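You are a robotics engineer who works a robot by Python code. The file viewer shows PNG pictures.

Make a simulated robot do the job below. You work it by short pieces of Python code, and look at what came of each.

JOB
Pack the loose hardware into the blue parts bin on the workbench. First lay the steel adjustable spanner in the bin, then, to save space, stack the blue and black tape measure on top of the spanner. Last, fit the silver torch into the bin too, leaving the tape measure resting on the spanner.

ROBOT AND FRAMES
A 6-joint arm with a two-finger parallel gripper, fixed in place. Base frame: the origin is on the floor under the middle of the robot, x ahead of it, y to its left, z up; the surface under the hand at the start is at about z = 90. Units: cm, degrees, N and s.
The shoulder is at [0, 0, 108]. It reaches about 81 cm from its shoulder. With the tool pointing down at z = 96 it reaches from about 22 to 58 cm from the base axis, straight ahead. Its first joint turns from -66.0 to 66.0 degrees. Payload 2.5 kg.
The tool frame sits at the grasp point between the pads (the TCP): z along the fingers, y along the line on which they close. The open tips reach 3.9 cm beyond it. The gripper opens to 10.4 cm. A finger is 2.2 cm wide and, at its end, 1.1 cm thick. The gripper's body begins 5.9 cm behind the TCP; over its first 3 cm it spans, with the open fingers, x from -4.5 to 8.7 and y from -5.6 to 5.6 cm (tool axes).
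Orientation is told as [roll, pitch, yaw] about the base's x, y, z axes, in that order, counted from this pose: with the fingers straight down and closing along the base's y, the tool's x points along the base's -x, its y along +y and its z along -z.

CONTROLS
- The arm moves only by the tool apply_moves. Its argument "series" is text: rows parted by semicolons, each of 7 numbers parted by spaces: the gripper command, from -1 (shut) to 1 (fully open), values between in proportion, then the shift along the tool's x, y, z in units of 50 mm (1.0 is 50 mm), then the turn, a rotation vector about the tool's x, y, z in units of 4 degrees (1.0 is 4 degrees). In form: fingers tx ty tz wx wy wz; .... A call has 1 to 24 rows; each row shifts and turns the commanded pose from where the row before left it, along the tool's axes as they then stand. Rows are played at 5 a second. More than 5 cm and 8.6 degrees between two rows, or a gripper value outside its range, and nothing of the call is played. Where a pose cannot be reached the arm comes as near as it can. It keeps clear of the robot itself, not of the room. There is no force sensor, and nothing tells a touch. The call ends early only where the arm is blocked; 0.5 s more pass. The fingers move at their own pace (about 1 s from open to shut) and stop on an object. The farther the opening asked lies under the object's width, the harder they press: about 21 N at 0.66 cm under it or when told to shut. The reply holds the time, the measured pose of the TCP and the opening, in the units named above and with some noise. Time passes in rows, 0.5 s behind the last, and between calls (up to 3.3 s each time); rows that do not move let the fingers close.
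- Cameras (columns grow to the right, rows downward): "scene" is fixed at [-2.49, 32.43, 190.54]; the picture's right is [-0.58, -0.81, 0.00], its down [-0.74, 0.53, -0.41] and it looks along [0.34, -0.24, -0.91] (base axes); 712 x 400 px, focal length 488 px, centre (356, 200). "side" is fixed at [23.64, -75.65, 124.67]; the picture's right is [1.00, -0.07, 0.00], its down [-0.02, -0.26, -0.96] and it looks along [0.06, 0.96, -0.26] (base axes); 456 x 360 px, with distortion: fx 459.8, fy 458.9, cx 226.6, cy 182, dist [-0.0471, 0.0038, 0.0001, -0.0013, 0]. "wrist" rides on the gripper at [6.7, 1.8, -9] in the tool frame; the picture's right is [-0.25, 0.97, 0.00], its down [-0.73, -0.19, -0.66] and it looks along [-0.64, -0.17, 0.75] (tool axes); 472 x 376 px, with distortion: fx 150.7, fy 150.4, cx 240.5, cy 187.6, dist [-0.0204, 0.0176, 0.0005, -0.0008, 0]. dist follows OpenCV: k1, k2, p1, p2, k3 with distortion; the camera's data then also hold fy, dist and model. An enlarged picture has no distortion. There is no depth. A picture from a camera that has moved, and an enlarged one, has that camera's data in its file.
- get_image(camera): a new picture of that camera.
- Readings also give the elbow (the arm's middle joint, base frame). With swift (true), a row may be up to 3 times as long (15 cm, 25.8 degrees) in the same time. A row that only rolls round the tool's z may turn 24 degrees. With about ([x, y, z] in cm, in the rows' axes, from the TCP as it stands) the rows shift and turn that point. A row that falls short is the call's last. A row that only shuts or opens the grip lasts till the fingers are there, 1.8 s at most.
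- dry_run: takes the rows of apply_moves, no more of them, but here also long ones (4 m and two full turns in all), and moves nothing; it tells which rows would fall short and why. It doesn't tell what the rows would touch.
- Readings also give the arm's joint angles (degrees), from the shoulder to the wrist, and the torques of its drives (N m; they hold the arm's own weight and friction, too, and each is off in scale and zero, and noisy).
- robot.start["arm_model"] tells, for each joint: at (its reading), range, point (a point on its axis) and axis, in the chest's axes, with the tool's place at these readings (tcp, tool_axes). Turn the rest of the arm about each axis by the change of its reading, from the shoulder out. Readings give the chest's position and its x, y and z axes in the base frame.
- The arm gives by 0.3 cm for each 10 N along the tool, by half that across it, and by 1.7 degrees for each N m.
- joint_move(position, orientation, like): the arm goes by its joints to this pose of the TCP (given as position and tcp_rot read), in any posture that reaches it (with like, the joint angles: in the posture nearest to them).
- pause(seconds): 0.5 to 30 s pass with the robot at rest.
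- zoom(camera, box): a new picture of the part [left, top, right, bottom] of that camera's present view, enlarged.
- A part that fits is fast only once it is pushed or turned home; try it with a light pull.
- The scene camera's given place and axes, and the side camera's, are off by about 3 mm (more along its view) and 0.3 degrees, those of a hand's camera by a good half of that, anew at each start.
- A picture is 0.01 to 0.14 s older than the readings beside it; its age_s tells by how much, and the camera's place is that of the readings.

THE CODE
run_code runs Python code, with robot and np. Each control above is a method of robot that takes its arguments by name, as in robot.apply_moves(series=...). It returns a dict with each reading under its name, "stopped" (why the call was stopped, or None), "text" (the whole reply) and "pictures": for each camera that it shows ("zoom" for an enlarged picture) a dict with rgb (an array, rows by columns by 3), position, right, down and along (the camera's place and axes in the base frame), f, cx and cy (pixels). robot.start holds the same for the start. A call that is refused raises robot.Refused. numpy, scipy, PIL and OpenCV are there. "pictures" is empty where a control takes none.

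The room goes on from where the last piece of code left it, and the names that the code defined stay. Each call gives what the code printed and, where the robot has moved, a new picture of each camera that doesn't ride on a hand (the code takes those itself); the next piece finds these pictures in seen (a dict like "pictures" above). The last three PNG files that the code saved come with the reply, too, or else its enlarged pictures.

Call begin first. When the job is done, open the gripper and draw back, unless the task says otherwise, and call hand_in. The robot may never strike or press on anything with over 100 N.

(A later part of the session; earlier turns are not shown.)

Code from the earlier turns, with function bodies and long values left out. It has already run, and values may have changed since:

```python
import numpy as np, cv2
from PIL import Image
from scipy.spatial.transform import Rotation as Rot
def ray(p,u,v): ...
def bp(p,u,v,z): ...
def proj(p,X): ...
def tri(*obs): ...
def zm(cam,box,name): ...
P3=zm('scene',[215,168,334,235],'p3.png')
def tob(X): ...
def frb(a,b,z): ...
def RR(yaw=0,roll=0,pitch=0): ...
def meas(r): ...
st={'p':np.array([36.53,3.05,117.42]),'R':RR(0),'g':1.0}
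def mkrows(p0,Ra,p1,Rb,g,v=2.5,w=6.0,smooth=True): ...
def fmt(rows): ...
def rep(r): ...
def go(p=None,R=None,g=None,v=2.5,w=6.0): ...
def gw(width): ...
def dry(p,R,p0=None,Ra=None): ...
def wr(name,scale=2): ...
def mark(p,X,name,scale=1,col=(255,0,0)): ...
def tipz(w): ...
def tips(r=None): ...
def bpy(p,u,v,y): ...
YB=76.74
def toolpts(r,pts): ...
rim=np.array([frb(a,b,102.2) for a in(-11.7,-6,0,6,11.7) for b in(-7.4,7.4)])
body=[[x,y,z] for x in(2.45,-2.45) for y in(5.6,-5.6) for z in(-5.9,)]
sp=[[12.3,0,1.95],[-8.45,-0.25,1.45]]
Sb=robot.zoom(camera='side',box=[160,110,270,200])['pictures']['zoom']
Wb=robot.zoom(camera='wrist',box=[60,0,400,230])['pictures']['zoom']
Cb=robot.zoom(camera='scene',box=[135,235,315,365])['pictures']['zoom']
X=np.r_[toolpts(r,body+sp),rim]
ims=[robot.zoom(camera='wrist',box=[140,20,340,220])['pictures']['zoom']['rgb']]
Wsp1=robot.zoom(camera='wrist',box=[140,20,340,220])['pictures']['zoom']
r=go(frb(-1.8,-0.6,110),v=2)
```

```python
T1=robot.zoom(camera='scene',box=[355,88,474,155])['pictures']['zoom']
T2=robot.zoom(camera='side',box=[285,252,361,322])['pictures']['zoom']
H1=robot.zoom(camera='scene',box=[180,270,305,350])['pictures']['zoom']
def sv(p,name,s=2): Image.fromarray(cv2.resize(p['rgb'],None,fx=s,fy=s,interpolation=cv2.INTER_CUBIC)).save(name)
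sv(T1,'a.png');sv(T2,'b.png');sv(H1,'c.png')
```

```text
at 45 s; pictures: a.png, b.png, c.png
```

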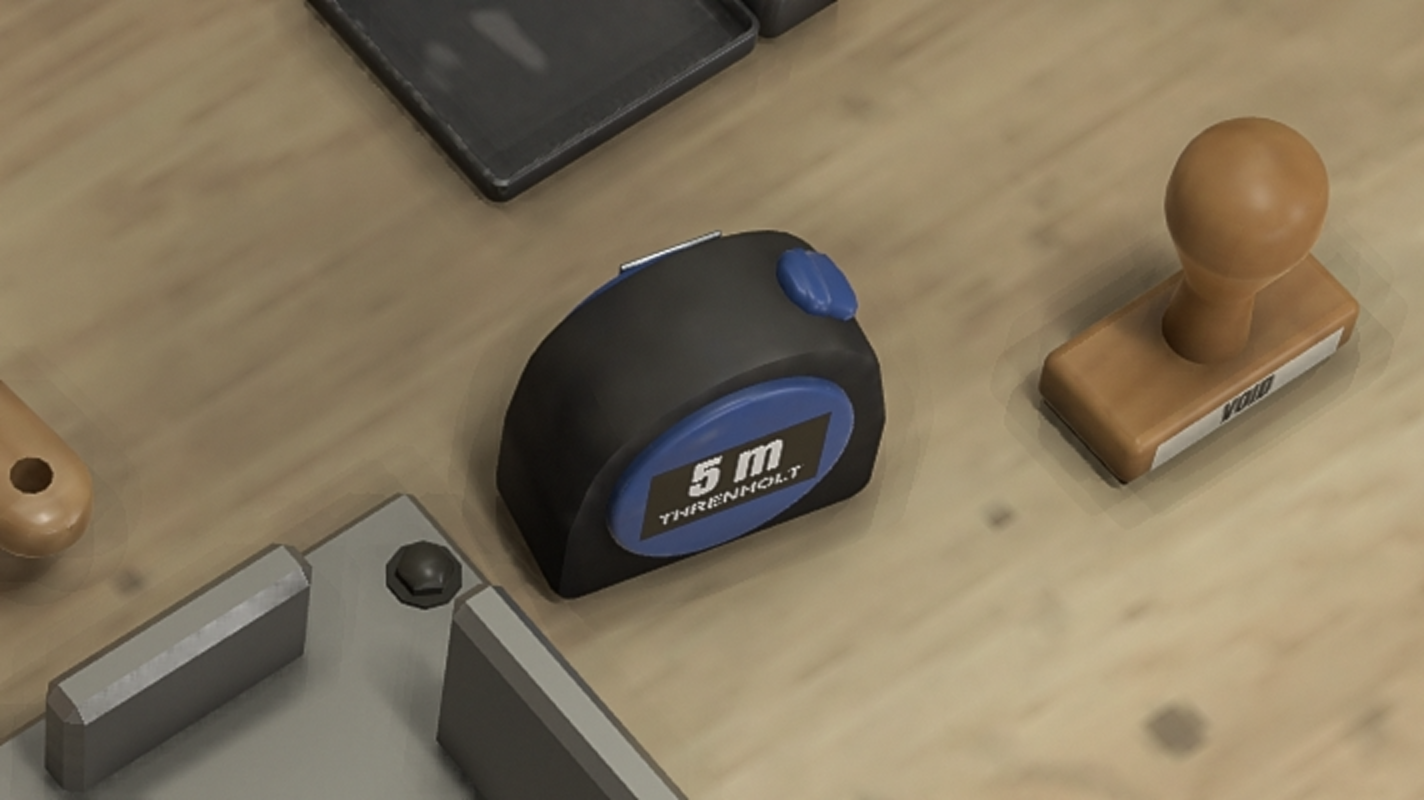

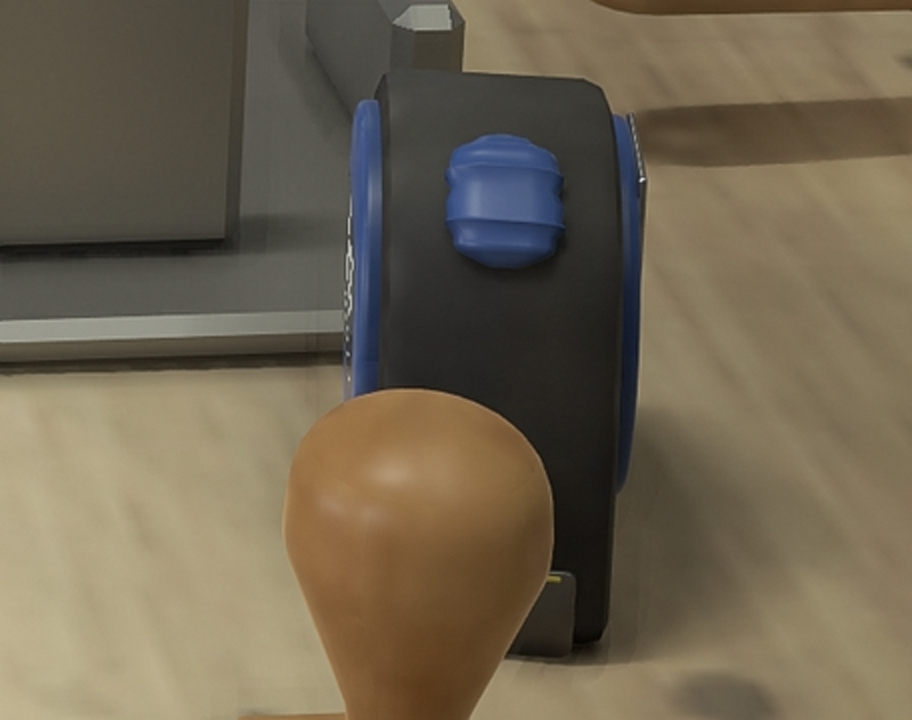

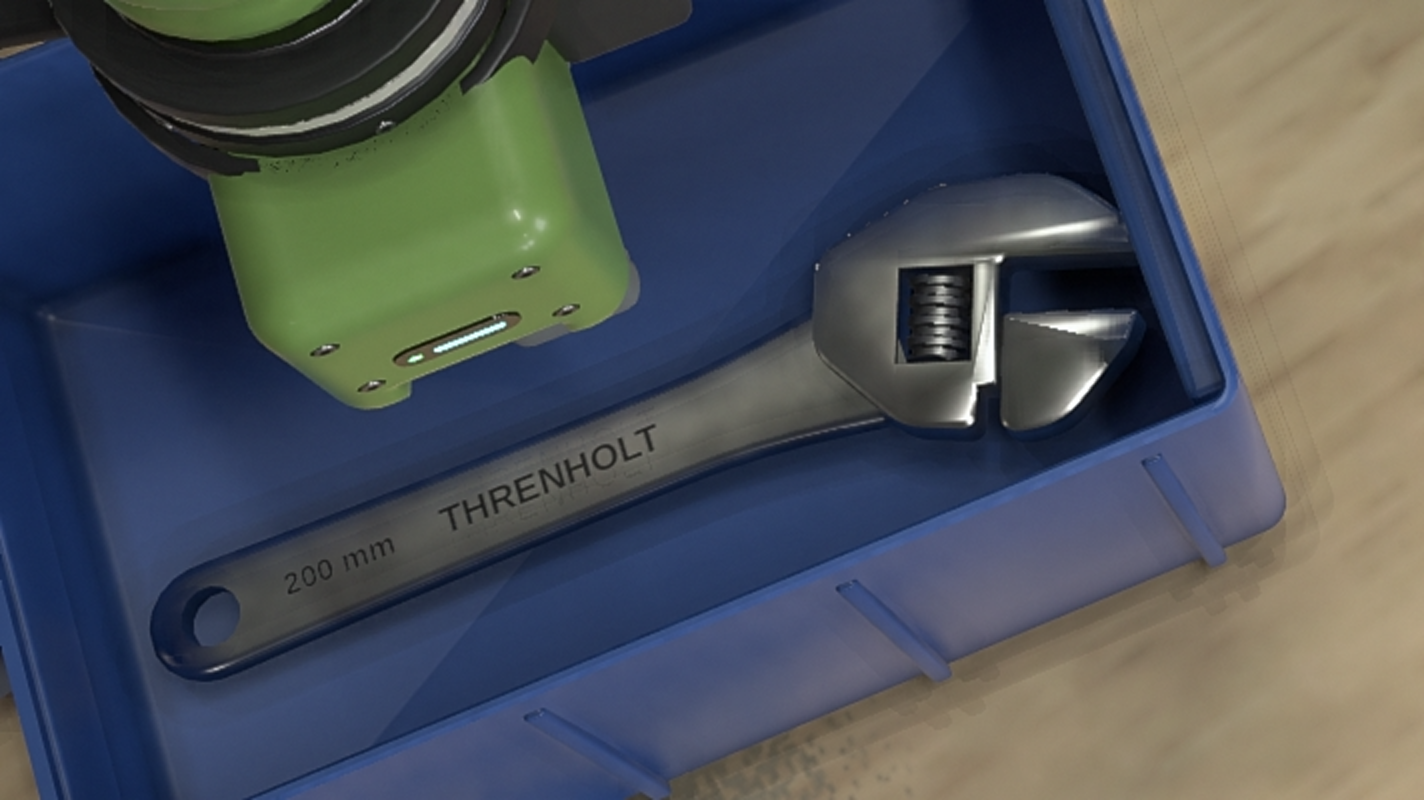

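```python
def b2(p,u,v,z): return bp(p,u/2,v/2,z)
f0=b2(T1,562,598,89.9);f1=b2(T1,860,493,89.9);f2=b2(T1,499,492,89.9)
print(f0,f1,f2,np.linalg.norm(f1-f0),np.linalg.norm(f2-f0),np.degrees(np.arctan2(*(f0-f1)[1::-1])))
print('clip',tri((T1,622/2,268/2),(T2,632/2,116/2)),tri((T1,720/2,234/2),(T2,645/2,181/2)))
print('button',tri((T1,820/2,282/2),(T2,505/2,200/2)))
d=(f0-f1)/np.linalg.norm(f0-f1);n=np.array([d[1],-d[0],0])
def onplane(p,u,v,X0,n):
    o,dd=ray(p,u/2,v/2);return o+dd*((X0-o)@n)/(dd@n)
for nm,uv in dict(top=(700,385),top2=(790,358),right=(884,420),left=(570,520),d_l=(608,510),d_r=(855,410),d_c=(732,467)).items():
    X=onplane(T1,*uv,f0-n*(0.35 if nm[0]=='d' else 0),n);print(nm,X,(X-f0)@d)
print('side base',b2(T2,604,640,89.9),b2(T2,570,656,89.9))
off=np.array([0.2,0.35,0])
print('spanner in bin')
for uv in[(816,266),(900,205),(960,178),(1050,176),(1120,220),(1135,312),(1070,415),(1005,425),(975,425),(900,420),(820,355),(935,315),(152,630),(212,617),(560,480)]:
    print(uv,tob(b2(H1,*uv,91.5 if uv[0]>800 else 90.9)-off))
```

```text
[ 41.36 -12.7   89.9 ] [ 39.78 -19.14  89.9 ] [ 44.08 -13.21  89.9 ] 6.629841874495542 2.7718950731782774 76.28080717414922
clip (array([ 44.18, -15.72,  95.63]), [0.08, 0.08]) (array([ 43.71, -17.78,  95.63]), [0.09, 0.09])
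button (array([ 41.54, -18.54,  95.81]), [0.04, 0.04])
top [ 40.81 -14.94  96.23] -2.307250746694738
top2 [ 40.35 -16.82  96.08] -4.234264266855589
right [ 39.75 -19.29  92.48] -6.780361531568862
left [ 41.38 -12.6   92.87] 0.10672130514432307
d_l [ 40.9  -13.11  93.38] -0.5016589832270055
d_r [ 39.65 -18.23  93.9 ] -5.769197470032907
d_c [ 40.26 -15.71  93.37] -3.176458815970157
side base [ 42.89 -20.06  89.9 ] [ 42.3  -20.43  89.9 ]
spanner in bin
(816, 266) [-4.22  1.02 91.5 ]
(900, 205) [-6.19  1.57 91.5 ]
(960, 178) [-7.51  1.63 91.5 ]
(1050, 176) [-9.24  0.96 91.5 ]
(1120, 220) [-10.27  -0.46  91.5 ]
(1135, 312) [-9.94 -2.37 91.5 ]
(1070, 415) [-8.04 -3.85 91.5 ]
(1005, 425) [-6.77 -3.54 91.5 ]
(975, 425) [-6.21 -3.3  91.5 ]
(900, 420) [-4.84 -2.63 91.5 ]
(820, 355) [-3.74 -0.76 91.5 ]
(935, 315) [-6.15 -0.87 91.5 ]
(152, 630) [10.3  -0.75 90.9 ]
(212, 617) [ 9.13 -0.96 90.9 ]
(560, 480) [ 1.94 -1.   90.9 ]
at 45 s; pictures: none, as the robot has not moved
```

```python
TP=np.array([41.8,-16.5,0]);YT=76.3-180
dry([41.8,-16.5,96],RR(YT))
r=go([41.8,-16.5,110],RR(YT),g=gw(6.5),v=3.5)
r=go([41.8,-16.5,101.8],v=1.5)
Wb=robot.zoom(camera='wrist',box=[140,60,340,260])['pictures']['zoom']
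Sb=robot.zoom(camera='side',box=[265,210,391,325])['pictures']['zoom']
Cb=robot.zoom(camera='scene',box=[345,65,484,155])['pictures']['zoom']
mark(Cb,tips(),'c.png',2);mark(Sb,tips(),'b.png',2);mark(Wb,tips(),'a.png',2)
```

```text
every row is in reach
t 48.9 pos [41.86, -16.59, 110.09] rot [0.0, 0.0, -103.5] w 6.51 err [ 0.06 -0.09  0.09] J [21.7, 28.8, 0.0, 76.7, -26.1, 88.7, 55.9] T [-0.69, -10.37, -0.19, -4.86, -0.12, -0.09, 0.01]  
t 50.9 pos [41.86, -16.47, 101.74] rot [0.0, -0.1, -103.5] w 6.51 err [ 0.06  0.03 -0.06] J [21.5, 33.1, 0.0, 87.8, -19.2, 69.5, 63.0] T [-0.49, -10.03, -0.21, -4.87, -0.01, -0.09, 0.01]
at 51 s; pictures: scene, side, c.png, b.png, a.png
```

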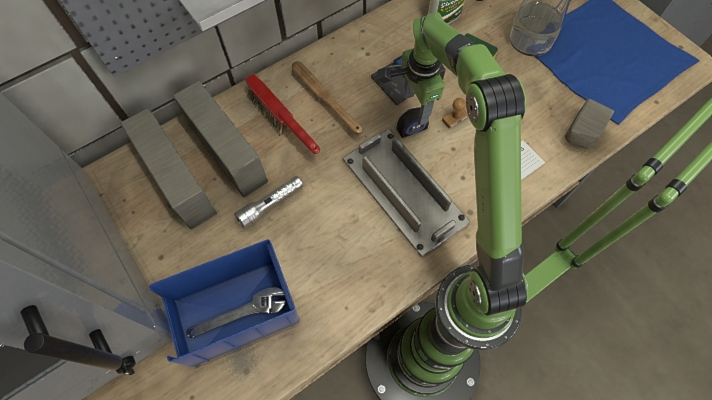

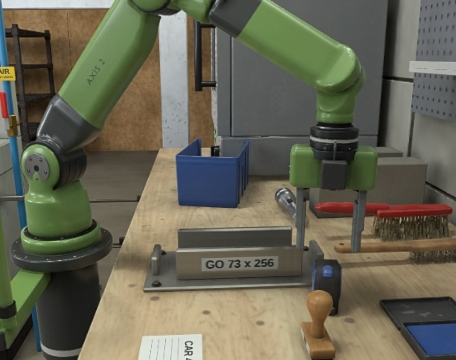

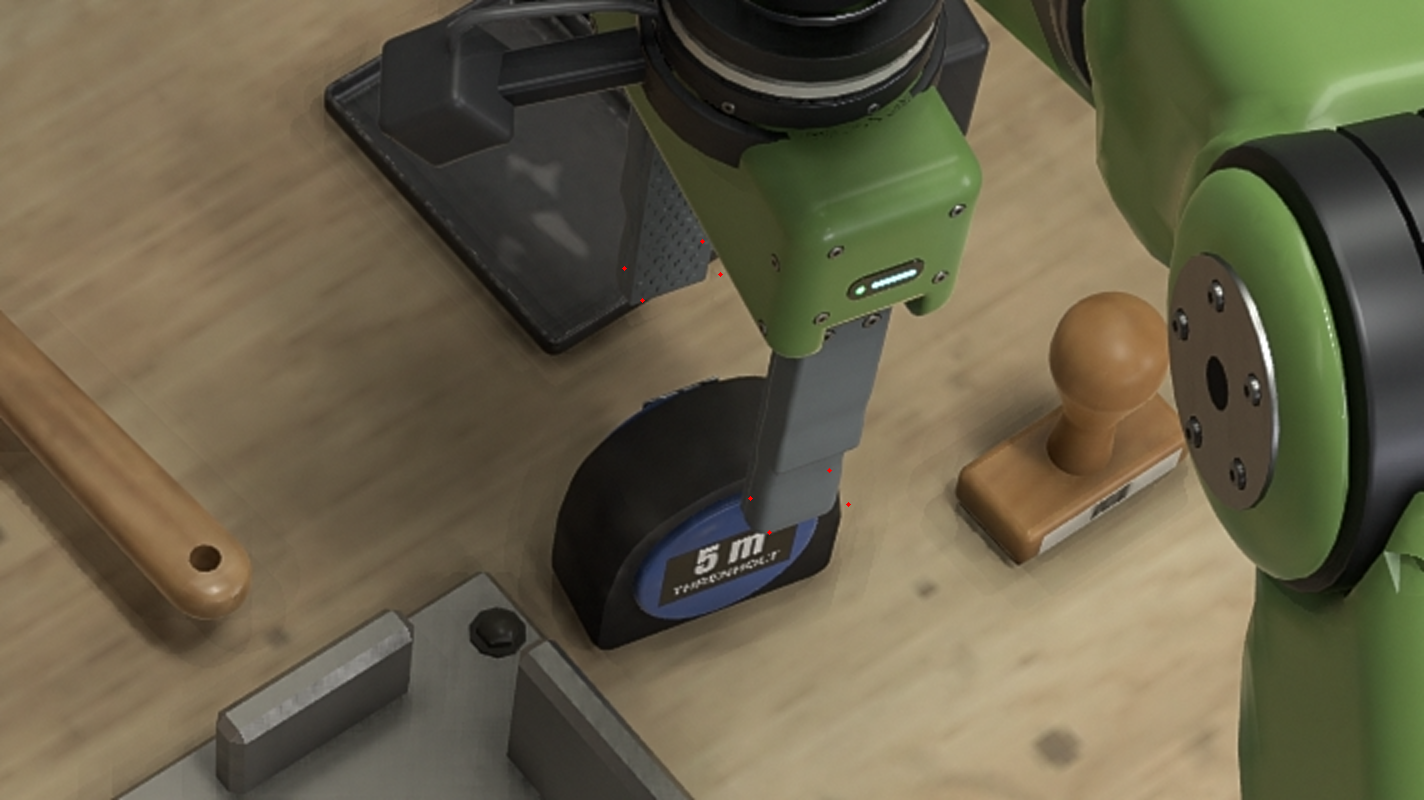

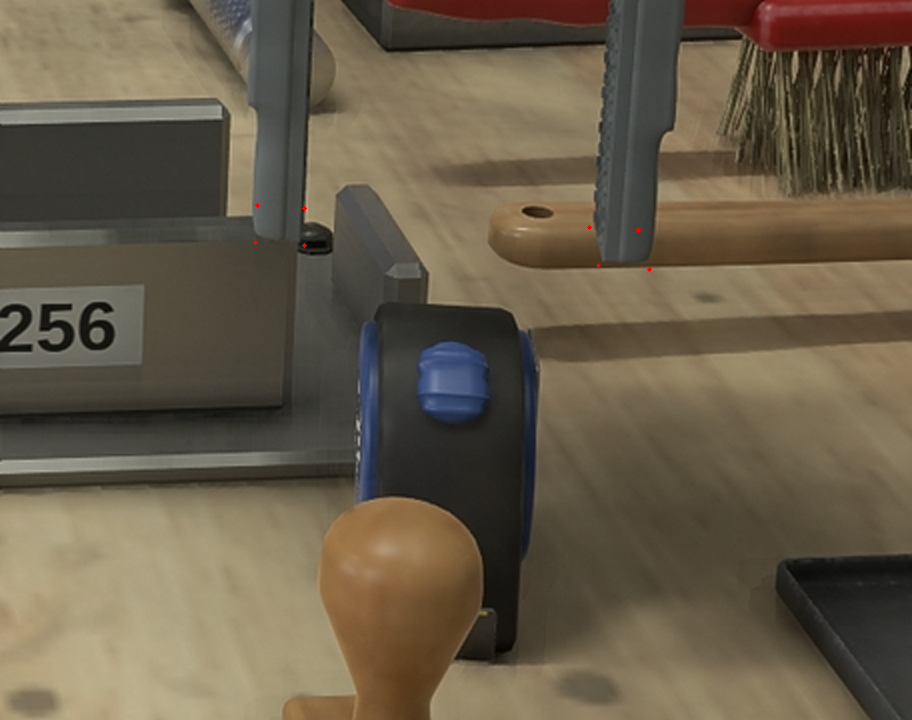

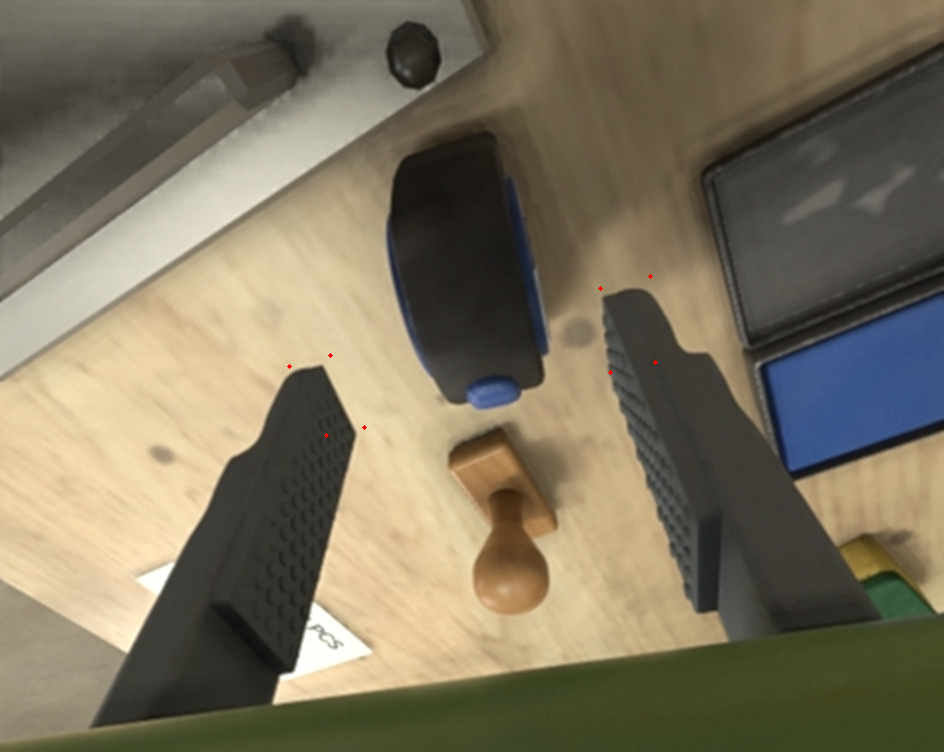

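```python
r=go([41.88,-16.5,95.65],g=gw(5.6),v=1.2)
S0=robot.zoom(camera='side',box=[285,235,391,325])['pictures']['zoom']
r=go(g=gw(4.4))
r=go(g=-1)
r=robot.pause(seconds=0.6);st['r']=r;rep(r)
Ptape=meas(r)
S1_=robot.zoom(camera='side',box=[285,235,391,325])['pictures']['zoom']
Wt0=robot.zoom(camera='wrist',box=[140,60,340,260])['pictures']['zoom']
r=go([41.88,-16.5,99],v=0.8)
S2_=robot.zoom(camera='side',box=[285,235,391,325])['pictures']['zoom']
Wt1=robot.zoom(camera='wrist',box=[140,60,340,260])['pictures']['zoom']
Image.fromarray(np.hstack([S0['rgb'],S1_['rgb'],S2_['rgb']])).save('b.png')
Image.fromarray(np.hstack([Wt0['rgb'],Wt1['rgb']])).save('a.png')
```

```text
t 52.9 pos [41.76, -16.49, 95.73] rot [0.1, -0.1, -103.5] w 5.6 err [-0.12  0.01  0.08] J [21.5, 38.5, 0.0, 92.2, -15.4, 57.5, 66.8] T [0.01, -10.34, 0.03, -4.13, 0.04, -0.08, -0.06]  
t 53.5 pos [41.75, -16.5, 95.72] rot [0.1, -0.1, -103.5] w 4.39 err [-0.13  0.    0.07] J [21.6, 38.5, 0.0, 92.2, -15.4, 57.5, 66.8] T [-0.26, -10.67, -0.16, -4.52, -0.06, -0.02, 0.0]  
t 54.1 pos [41.76, -16.5, 95.73] rot [0.1, -0.1, -103.5] w 3.21 err [-0.12  0.    0.08] J [21.6, 38.5, 0.0, 92.3, -15.4, 57.4, 66.8] T [-0.31, -11.06, 0.0, -4.12, -0.02, -0.08, 0.01]  
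t 54.7 pos [41.76, -16.5, 95.72] rot [0.2, -0.1, -103.5] w 3.21 err [-0.12  0.    0.07] J [21.6, 38.5, 0.0, 92.3, -15.4, 57.3, 66.8] T [-0.22, -10.67, -0.22, -4.49, -0.04, -0.02, -0.02]  
t 56.6 pos [41.78, -16.59, 99.2] rot [0.1, -0.1, -103.5] w 3.21 err [-0.1  -0.09  0.2 ] J [21.5, 35.3, 0.0, 89.9, -17.5, 64.1, 64.8] T [-0.28, -11.11, -0.09, -5.44, -0.1, -0.08, -0.04]
at 57 s; pictures: scene, side, b.png, a.png
```

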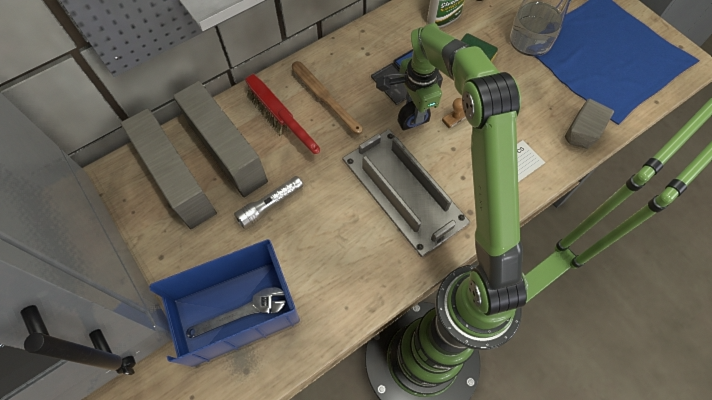

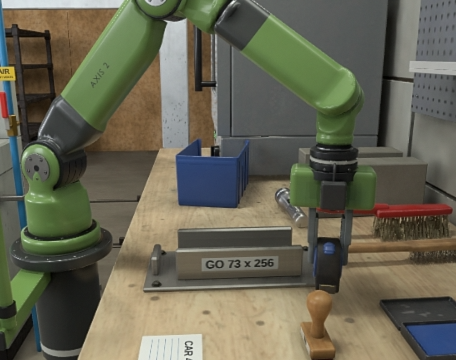

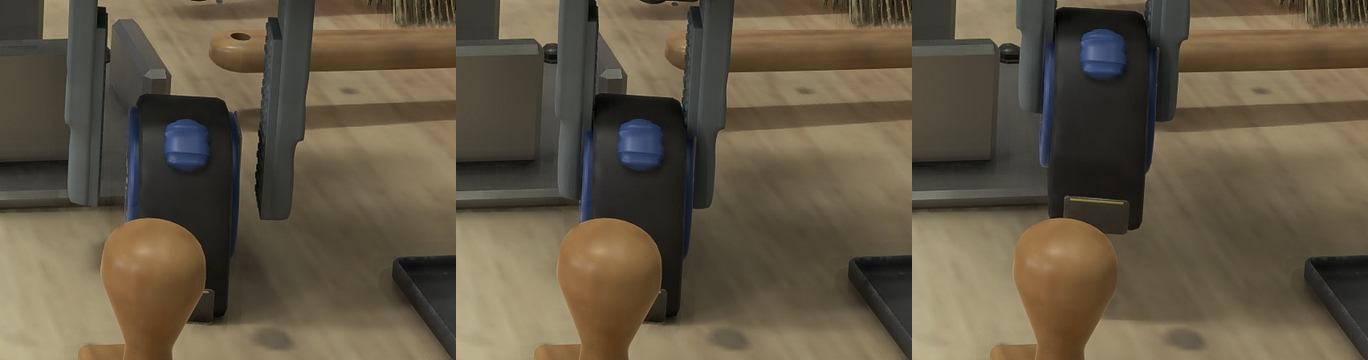

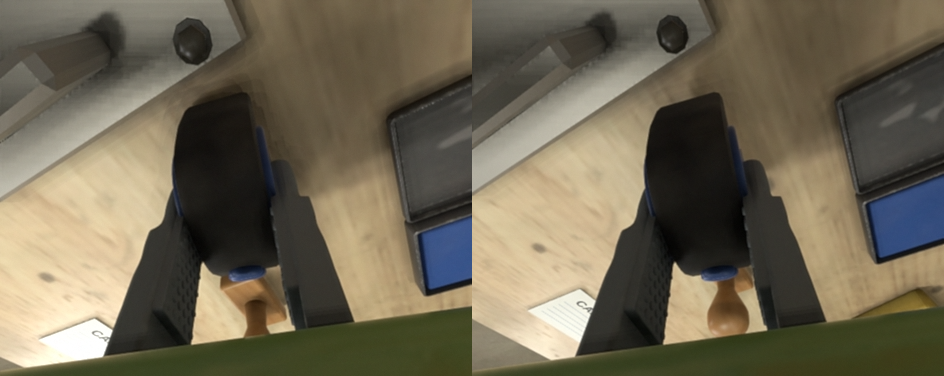

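```python
r=go([41.88,-16.5,112],v=2.5)
r=go(frb(-5.9,-1.0,112),RR(YB-180),v=3.0)
r=go(frb(-5.9,-1.0,108.8),v=1.5)
print(tob(meas(r)[0]))
Cb=robot.zoom(camera='scene',box=[160,225,330,355])['pictures']['zoom']
Sb=robot.zoom(camera='side',box=[160,95,270,185])['pictures']['zoom']
Wb=robot.zoom(camera='wrist',box=[110,40,370,250])['pictures']['zoom']
X=np.r_[tips(),rim]
mark(Cb,X,'c.png',2);mark(Sb,X,'b.png',2);mark(Wb,X,'a.png',2)
```

```text
t 58.6 pos [41.7, -16.59, 112.2] rot [0.1, -0.1, -103.5] w 3.21 err [-0.18 -0.09  0.2 ] J [21.6, 27.9, 0.0, 74.0, -27.9, 93.2, 54.1] T [-0.6, -10.78, -0.2, -6.17, -0.14, 0.04, -0.05]  
t 63.1 pos [26.15, 34.38, 111.95] rot [0.1, -0.1, -103.5] w 3.21 err [ 0.05 -0.1  -0.05] J [-52.9, 24.9, 0.0, 79.0, -27.1, 90.9, 129.6] T [0.1, -11.14, -0.21, -5.95, 0.02, -0.06, 0.03]  
t 64.5 pos [26.16, 34.59, 108.94] rot [0.1, -0.1, -103.5] w 3.21 err [0.06 0.11 0.14] J [-52.9, 26.0, 0.0, 84.0, -24.0, 83.0, 132.6] T [-0.17, -10.49, -0.12, -5.69, -0.06, -0.02, 0.02]  
[ -5.78  -0.96 108.94]
at 64 s; pictures: scene, side, c.png, b.png, a.png
```

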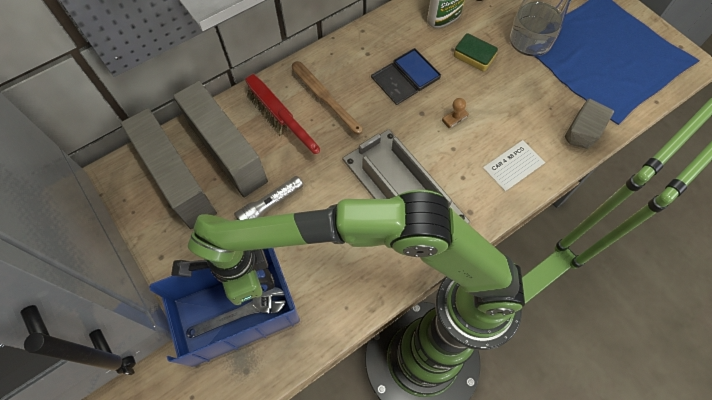

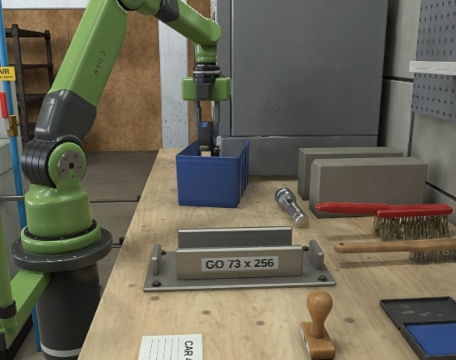

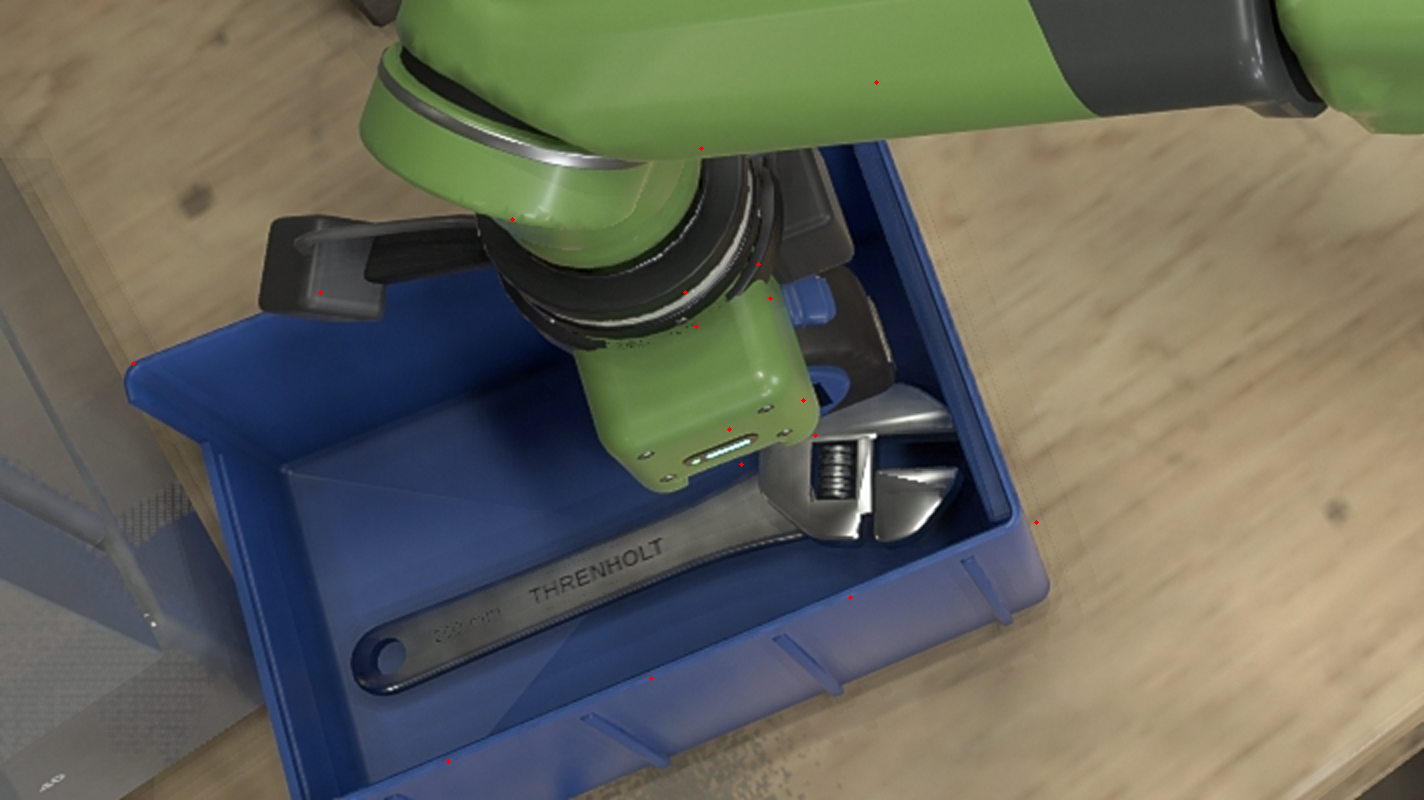

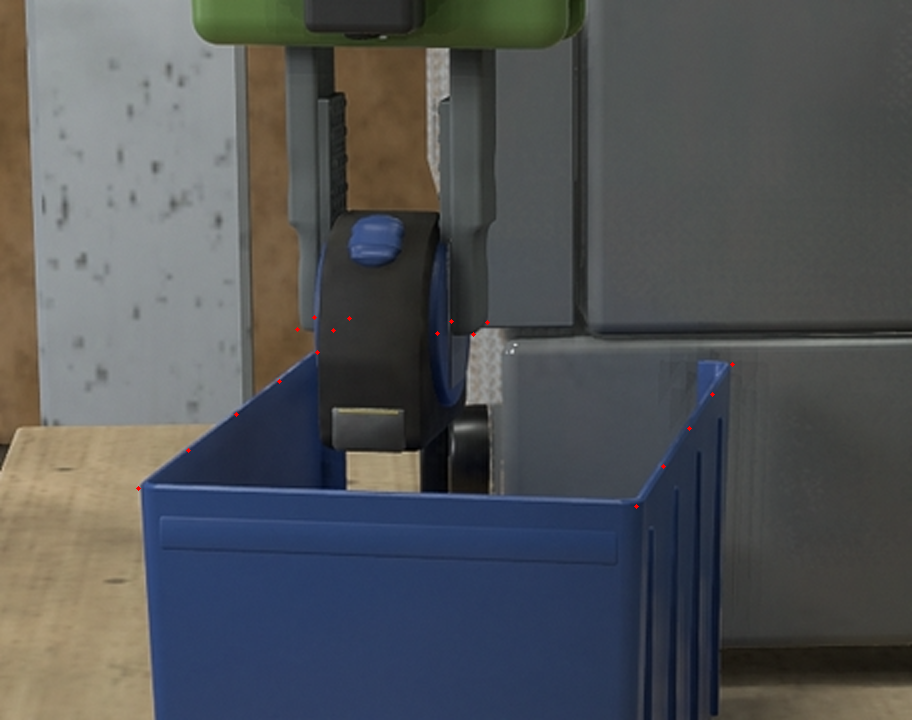

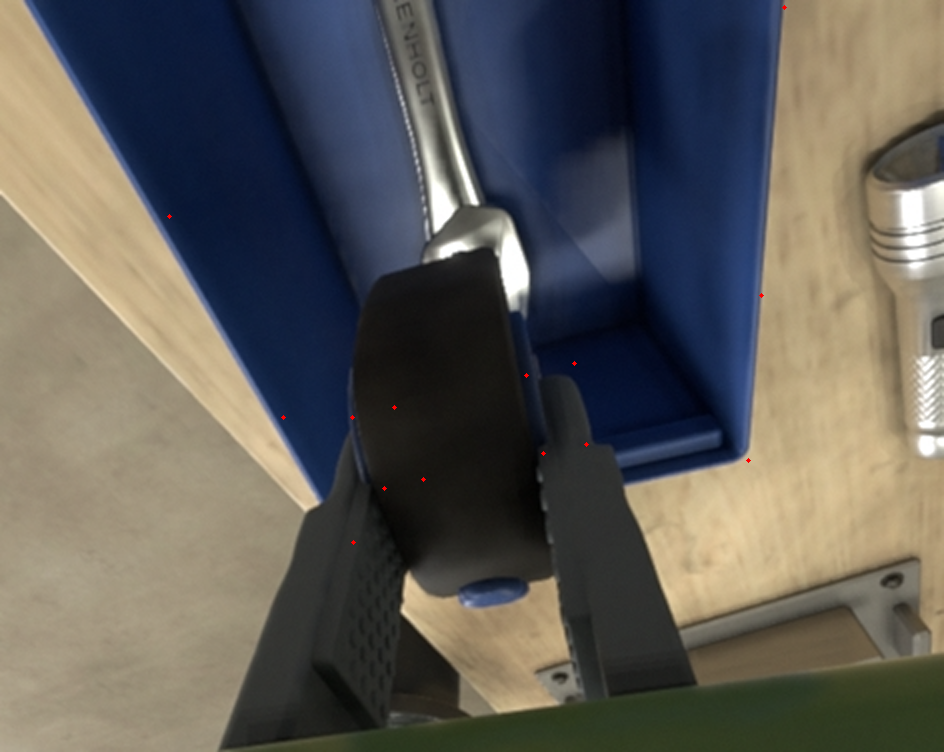

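```python
print('hook',tob(b2(Cb,878,330,104.3)-off), 'TCP',tob(meas(r)[0]))
r=go(frb(-6.1,-1.05,101),v=1.2)
r=go(frb(-6.5,-1.05,98.3),v=0.7)
print(tob(meas(r)[0]))
Cb=robot.zoom(camera='scene',box=[200,255,320,335])['pictures']['zoom']
Sb=robot.zoom(camera='side',box=[160,110,270,200])['pictures']['zoom']
Wb=robot.zoom(camera='wrist',box=[140,60,340,260])['pictures']['zoom']
sv(Cb,'c.png');sv(Sb,'b.png');sv(Wb,'a.png')
```

```text
hook [ -9.77  -0.97 104.3 ] TCP [ -5.78  -0.96 108.94]
t 66.6 pos [25.95, 34.24, 101.07] rot [0.1, -0.1, -103.5] w 3.21 err [-0.05 -0.06  0.07] J [-52.9, 30.6, 0.0, 93.9, -17.8, 65.0, 139.0] T [-0.42, -10.81, -0.1, -5.01, -0.09, -0.08, -0.01]  
t 68.1 pos [25.88, 33.83, 98.41] rot [0.1, -0.1, -103.5] w 3.21 err [-0.03 -0.08  0.11] J [-52.8, 32.7, 0.0, 96.9, -16.0, 59.0, 140.7] T [-0.16, -10.47, -0.32, -4.97, 0.01, -0.13, 0.02]  
[-6.59 -1.06 98.41]
at 68 s; pictures: scene, side, c.png, b.png, a.png
```

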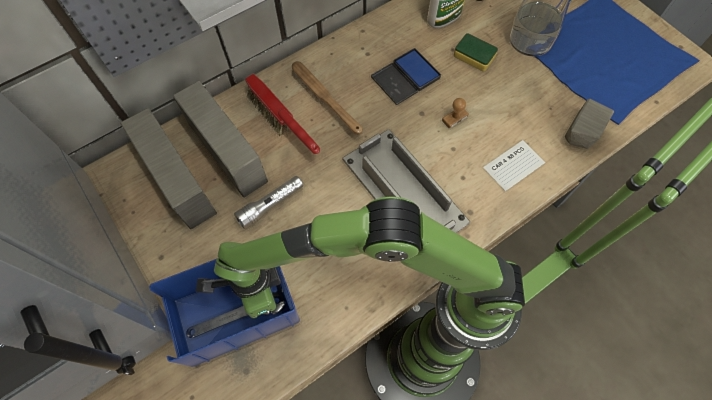

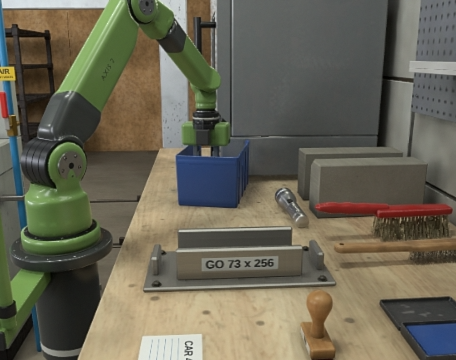

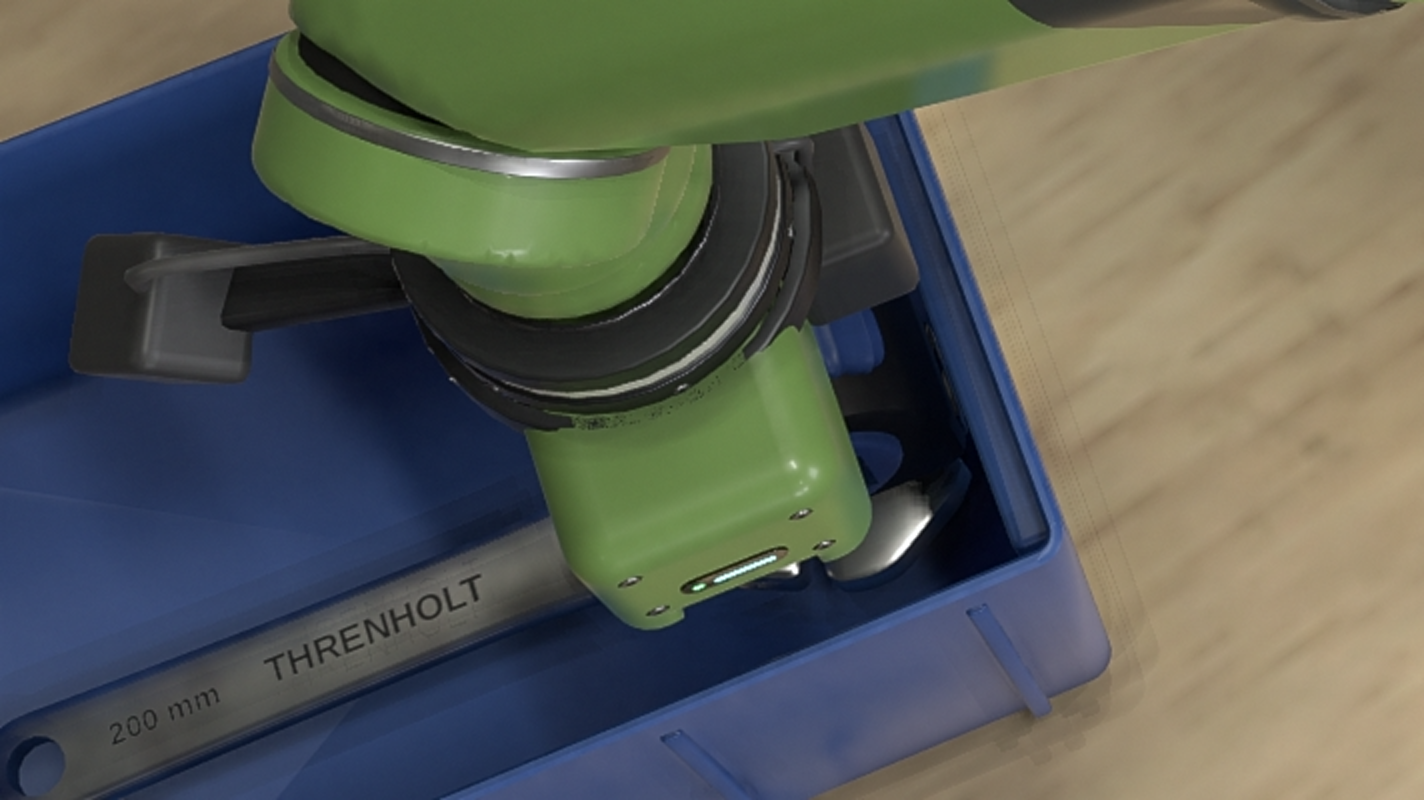

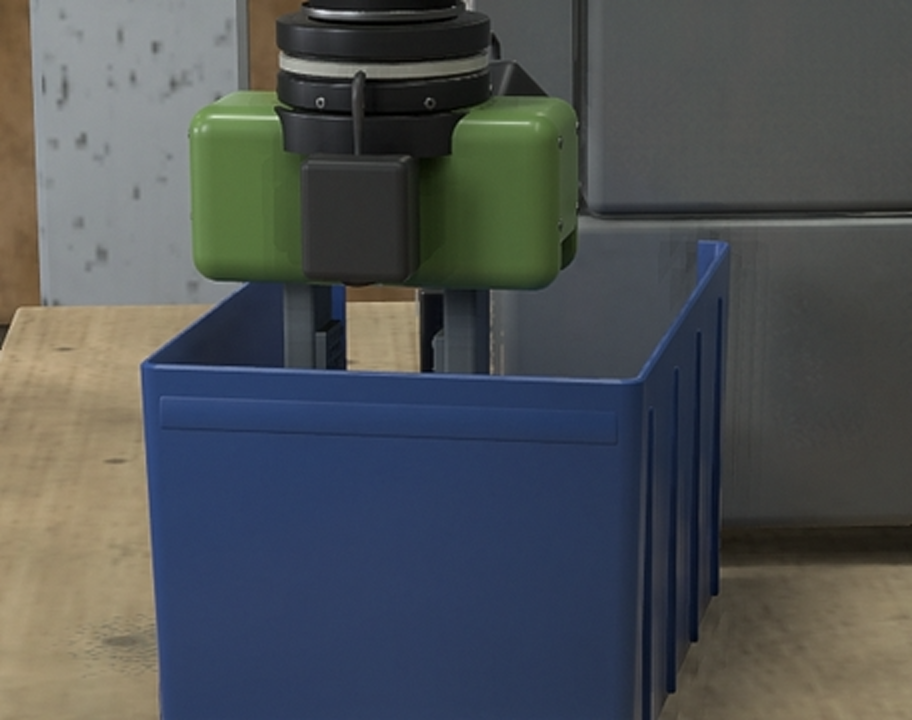

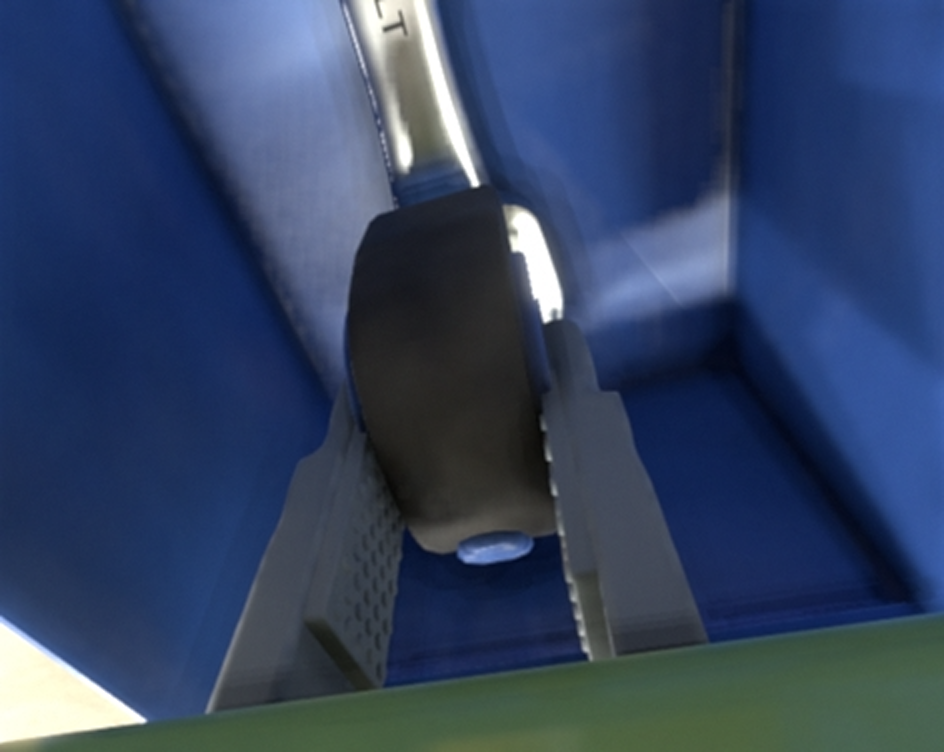

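```python
r=go(frb(-6.2,-1.0,98.1))
for z in (97.8,97.6,97.45,97.3,97.15):
    r=go(frb(-6.2,-1.0,z),v=0.3);r=robot.pause(seconds=0.5);st['r']=r
    e=meas(r)[0][2]-z
    print('   ',tob(meas(r)[0]),round(e,2),r['joint torques'])
    if e>0.27: break
Wb=robot.zoom(camera='wrist',box=[140,60,340,260])['pictures']['zoom'];sv(Wb,'a.png')
```

```text
t 68.6 pos [26.03, 34.28, 98.37] rot [0.1, -0.1, -103.5] w 3.21 err [0.   0.09 0.27] J [-52.9, 33.1, 0.0, 96.3, -16.0, 59.2, 140.8] T [-0.4, -10.71, -0.26, -5.19, -0.12, -0.03, 0.01]  
t 69.1 pos [26.04, 34.09, 97.9] rot [0.1, -0.1, -103.5] w 3.21 err [ 0.01 -0.1   0.1 ] J [-52.8, 33.5, 0.0, 96.4, -15.8, 58.6, 140.8] T [0.13, -10.62, -0.08, -4.77, -0.02, -0.08, -0.02]  
    [-6.29 -0.96 97.9 ] 0.1 [-0.24, -11.42, -0.03, -5.04, -0.09, -0.03, 0.01]
t 70.2 pos [25.93, 34.2, 97.77] rot [0.1, -0.1, -103.5] w 3.21 err [-0.1   0.01  0.17] J [-52.8, 33.7, 0.0, 96.6, -15.7, 58.2, 140.9] T [-0.33, -11.02, -0.07, -4.76, -0.04, -0.11, 0.03]  
    [-6.21 -1.09 97.77] 0.17 [-0.1, -11.45, -0.18, -4.95, -0.1, -0.04, -0.03]
t 71.3 pos [25.95, 34.13, 97.61] rot [0.1, -0.2, -103.5] w 3.21 err [-0.08 -0.06  0.16] J [-52.8, 33.9, 0.0, 96.6, -15.7, 58.0, 141.0] T [-0.59, -10.45, -0.13, -5.05, -0.09, -0.03, 0.05]  
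    [-6.27 -1.07 97.62] 0.17 [-0.16, -10.8, -0.2, -4.78, 0.0, -0.08, -0.03]
t 72.2 pos [26.03, 34.22, 97.54] rot [0.1, -0.1, -103.5] w 3.21 err [0.   0.03 0.24] J [-52.8, 33.9, 0.0, 96.7, -15.7, 57.8, 141.1] T [-0.49, -10.02, -0.26, -4.22, -0.14, -0.3, 0.01]  
    [-6.17 -1.02 97.54] 0.24 [0.05, -9.68, -0.1, -4.46, -0.04, -0.12, -0.02]
t 72.9 pos [26.02, 34.22, 97.54] rot [0.2, -0.1, -103.5] w 3.21 err [-0.01  0.03  0.39] J [-52.8, 33.9, 0.0, 96.7, -15.7, 57.8, 141.2] T [-0.23, -8.71, -0.02, -4.06, -0.17, -0.14, 0.05]  
    [-6.17 -1.02 97.54] 0.39 [-0.12, -9.15, -0.15, -3.89, -0.11, -0.12, 0.0]
at 73 s; pictures: scene, side, a.png
```

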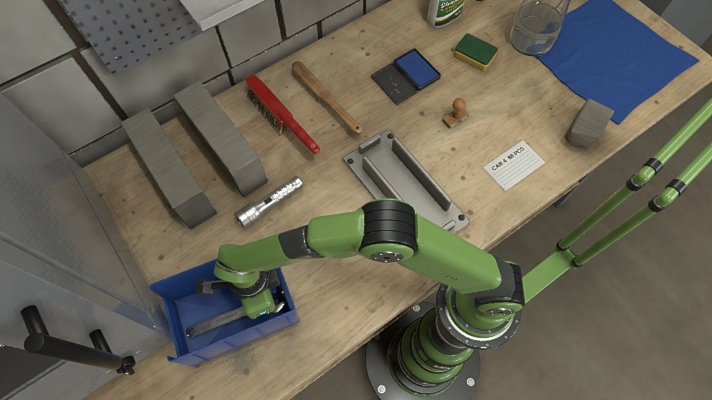

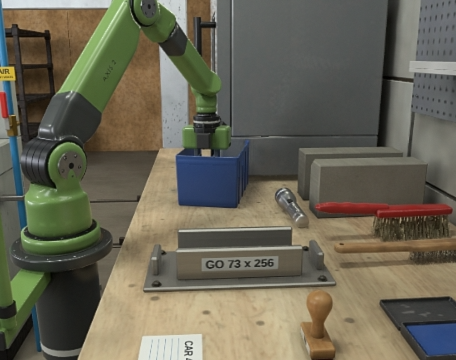

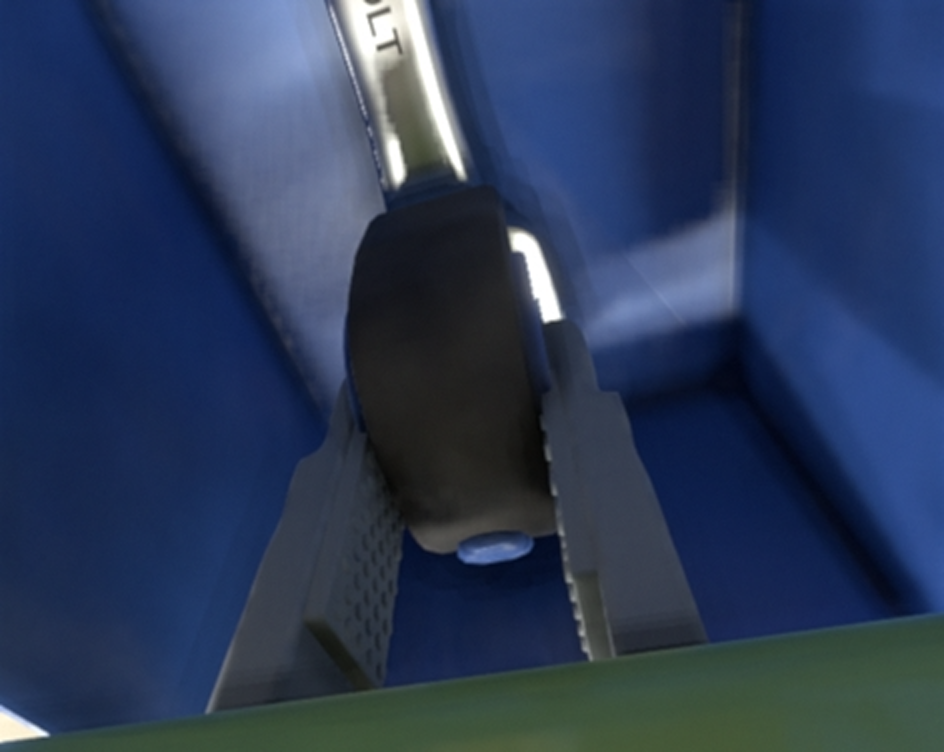

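```python
r=go(frb(-6.2,-1.0,97.33))
ims=[]
for wd in (3.8,4.6,5.6):
    r=go(g=gw(wd))
    ims.append(robot.zoom(camera='wrist',box=[140,60,340,260])['pictures']['zoom']['rgb'])
r=robot.pause(seconds=1.0)
ims.append(robot.zoom(camera='wrist',box=[140,60,340,260])['pictures']['zoom']['rgb'])
Image.fromarray(np.vstack([np.hstack(ims[:2]),np.hstack(ims[2:])])).save('a.png')
```

```text
t 73.8 pos [26.03, 34.22, 97.54] rot [0.2, -0.1, -103.5] w 3.21 err [0.   0.03 0.21] J [-52.8, 33.9, 0.0, 96.7, -15.7, 57.8, 141.2] T [-0.08, -10.34, 0.01, -4.08, 0.01, 0.02, -0.08]  
t 74.6 pos [26.06, 34.09, 97.29] rot [0.2, -0.1, -103.1] w 3.74 err [ 0.03 -0.1  -0.04] J [-52.8, 34.0, 0.0, 96.8, -15.6, 57.5, 140.7] T [-0.06, -10.18, 0.01, -4.26, -0.01, -0.05, -0.06]  
t 75.6 pos [26.07, 34.11, 97.34] rot [0.2, -0.1, -103.1] w 4.58 err [ 0.04 -0.08  0.01] J [-52.8, 34.0, 0.0, 96.7, -15.6, 57.7, 140.7] T [-0.21, -10.34, -0.09, -4.41, -0.07, -0.03, -0.04]  
t 76.2 pos [26.07, 34.11, 97.34] rot [0.2, -0.1, -103.1] w 5.56 err [ 0.04 -0.08  0.01] J [-52.8, 34.0, 0.0, 96.7, -15.6, 57.7, 140.7] T [-0.46, -10.12, 0.01, -4.33, -0.07, 0.01, -0.01]
at 77 s; pictures: scene, side, a.png
```

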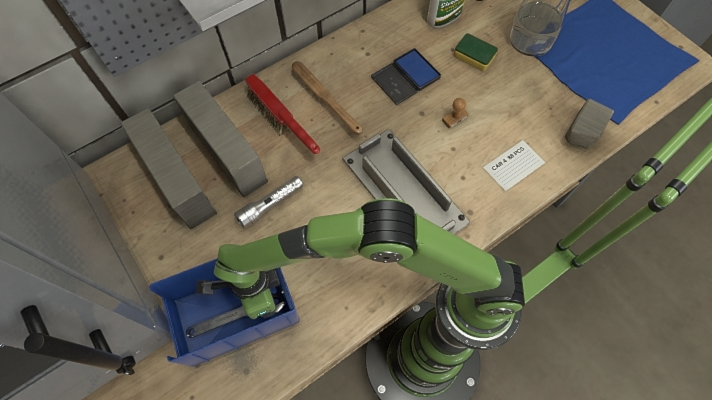

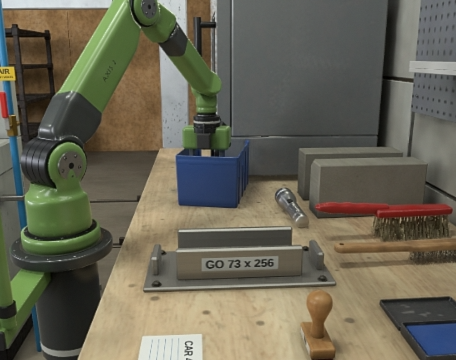

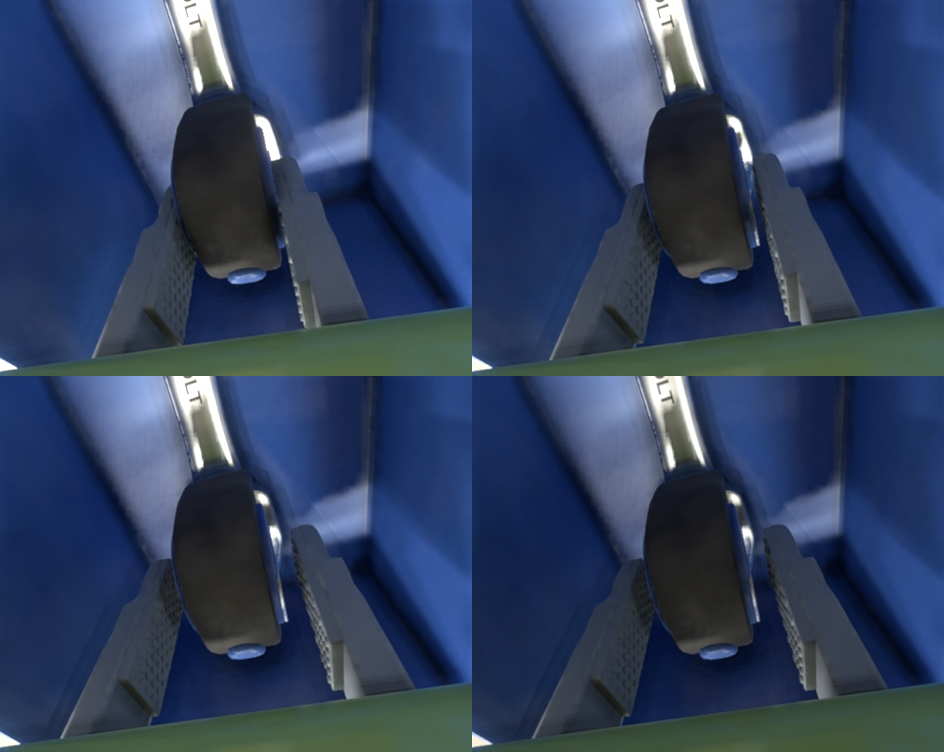

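```python
r=go(frb(-6.2,-1.0,103),v=1.0)
r=go(frb(-5.5,-0.5,112),v=2.0)
def RT(yaw,phi):
    # tool leaned about the horizontal heading axis; top of the tool goes to the heading's left
    h=np.array([np.cos(np.radians(yaw)),np.sin(np.radians(yaw)),0])
    return Rot.from_rotvec(-h*np.radians(phi)).as_matrix()@RR(yaw)
Rg=RT(93.3,19);print('tool z',Rg[:,2],'tool y',Rg[:,1])
print('block corners',bp(P3,176,175,89.9),bp(P3,317,85,89.9))
r=go([38,22,114],RR(-5),v=2.5,w=7)
r=go([41.5,21.6,108],RR(93.3),v=2.5,w=7)
Rp=RT(80.7,19)
dry(frb(2.4,3.3,92.5)-1.95*Rp[:,2],Rp)
dry(np.array([44.58,21.6,92.06])-1.95*Rg[:,2],Rg)
H2=robot.zoom(camera='scene',box=[140,230,310,375])['pictures']['zoom'];sv(H2,'c.png')
```

```text
t 79.3 pos [26.05, 34.15, 103.21] rot [0.2, -0.1, -103.1] w 5.56 err [ 0.02 -0.04  0.21] J [-52.9, 29.0, 0.0, 91.9, -19.3, 69.4, 137.0] T [0.12, -9.19, -0.14, -4.65, -0.05, -0.11, -0.06]  
t 81.1 pos [26.57, 34.76, 112.05] rot [0.2, -0.1, -103.1] w 5.56 err [-0.11  0.    0.05] J [-52.6, 25.9, 0.0, 77.2, -27.5, 91.8, 128.5] T [0.08, -9.24, -0.12, -5.41, -0.13, 0.03, -0.05]  
tool z [ 0.33  0.02 -0.95] tool y [-0.94 -0.05 -0.33]
block corners [49.88 26.   89.9 ] [50.02 19.64 89.9 ]
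t 85.0 pos [38.09, 21.92, 114.14] rot [0.0, 0.0, -5.2] w 5.56 err [ 0.09 -0.08  0.14] J [-30.0, 25.9, 0.0, 73.1, -29.6, 97.2, 5.6] T [-0.35, -9.14, -0.13, -5.48, -0.14, 0.11, 0.01]  
t 88.9 pos [41.46, 21.47, 108.05] rot [0.3, 0.1, 93.1] w 5.56 err [-0.04 -0.13  0.05] J [-27.5, 32.9, 0.0, 74.0, -25.4, 87.1, -91.1] T [0.37, -10.35, -0.16, -4.97, -0.04, -0.11, 0.03]  
every row is in reach
every row is in reach
at 89 s; pictures: scene, side, c.png
```

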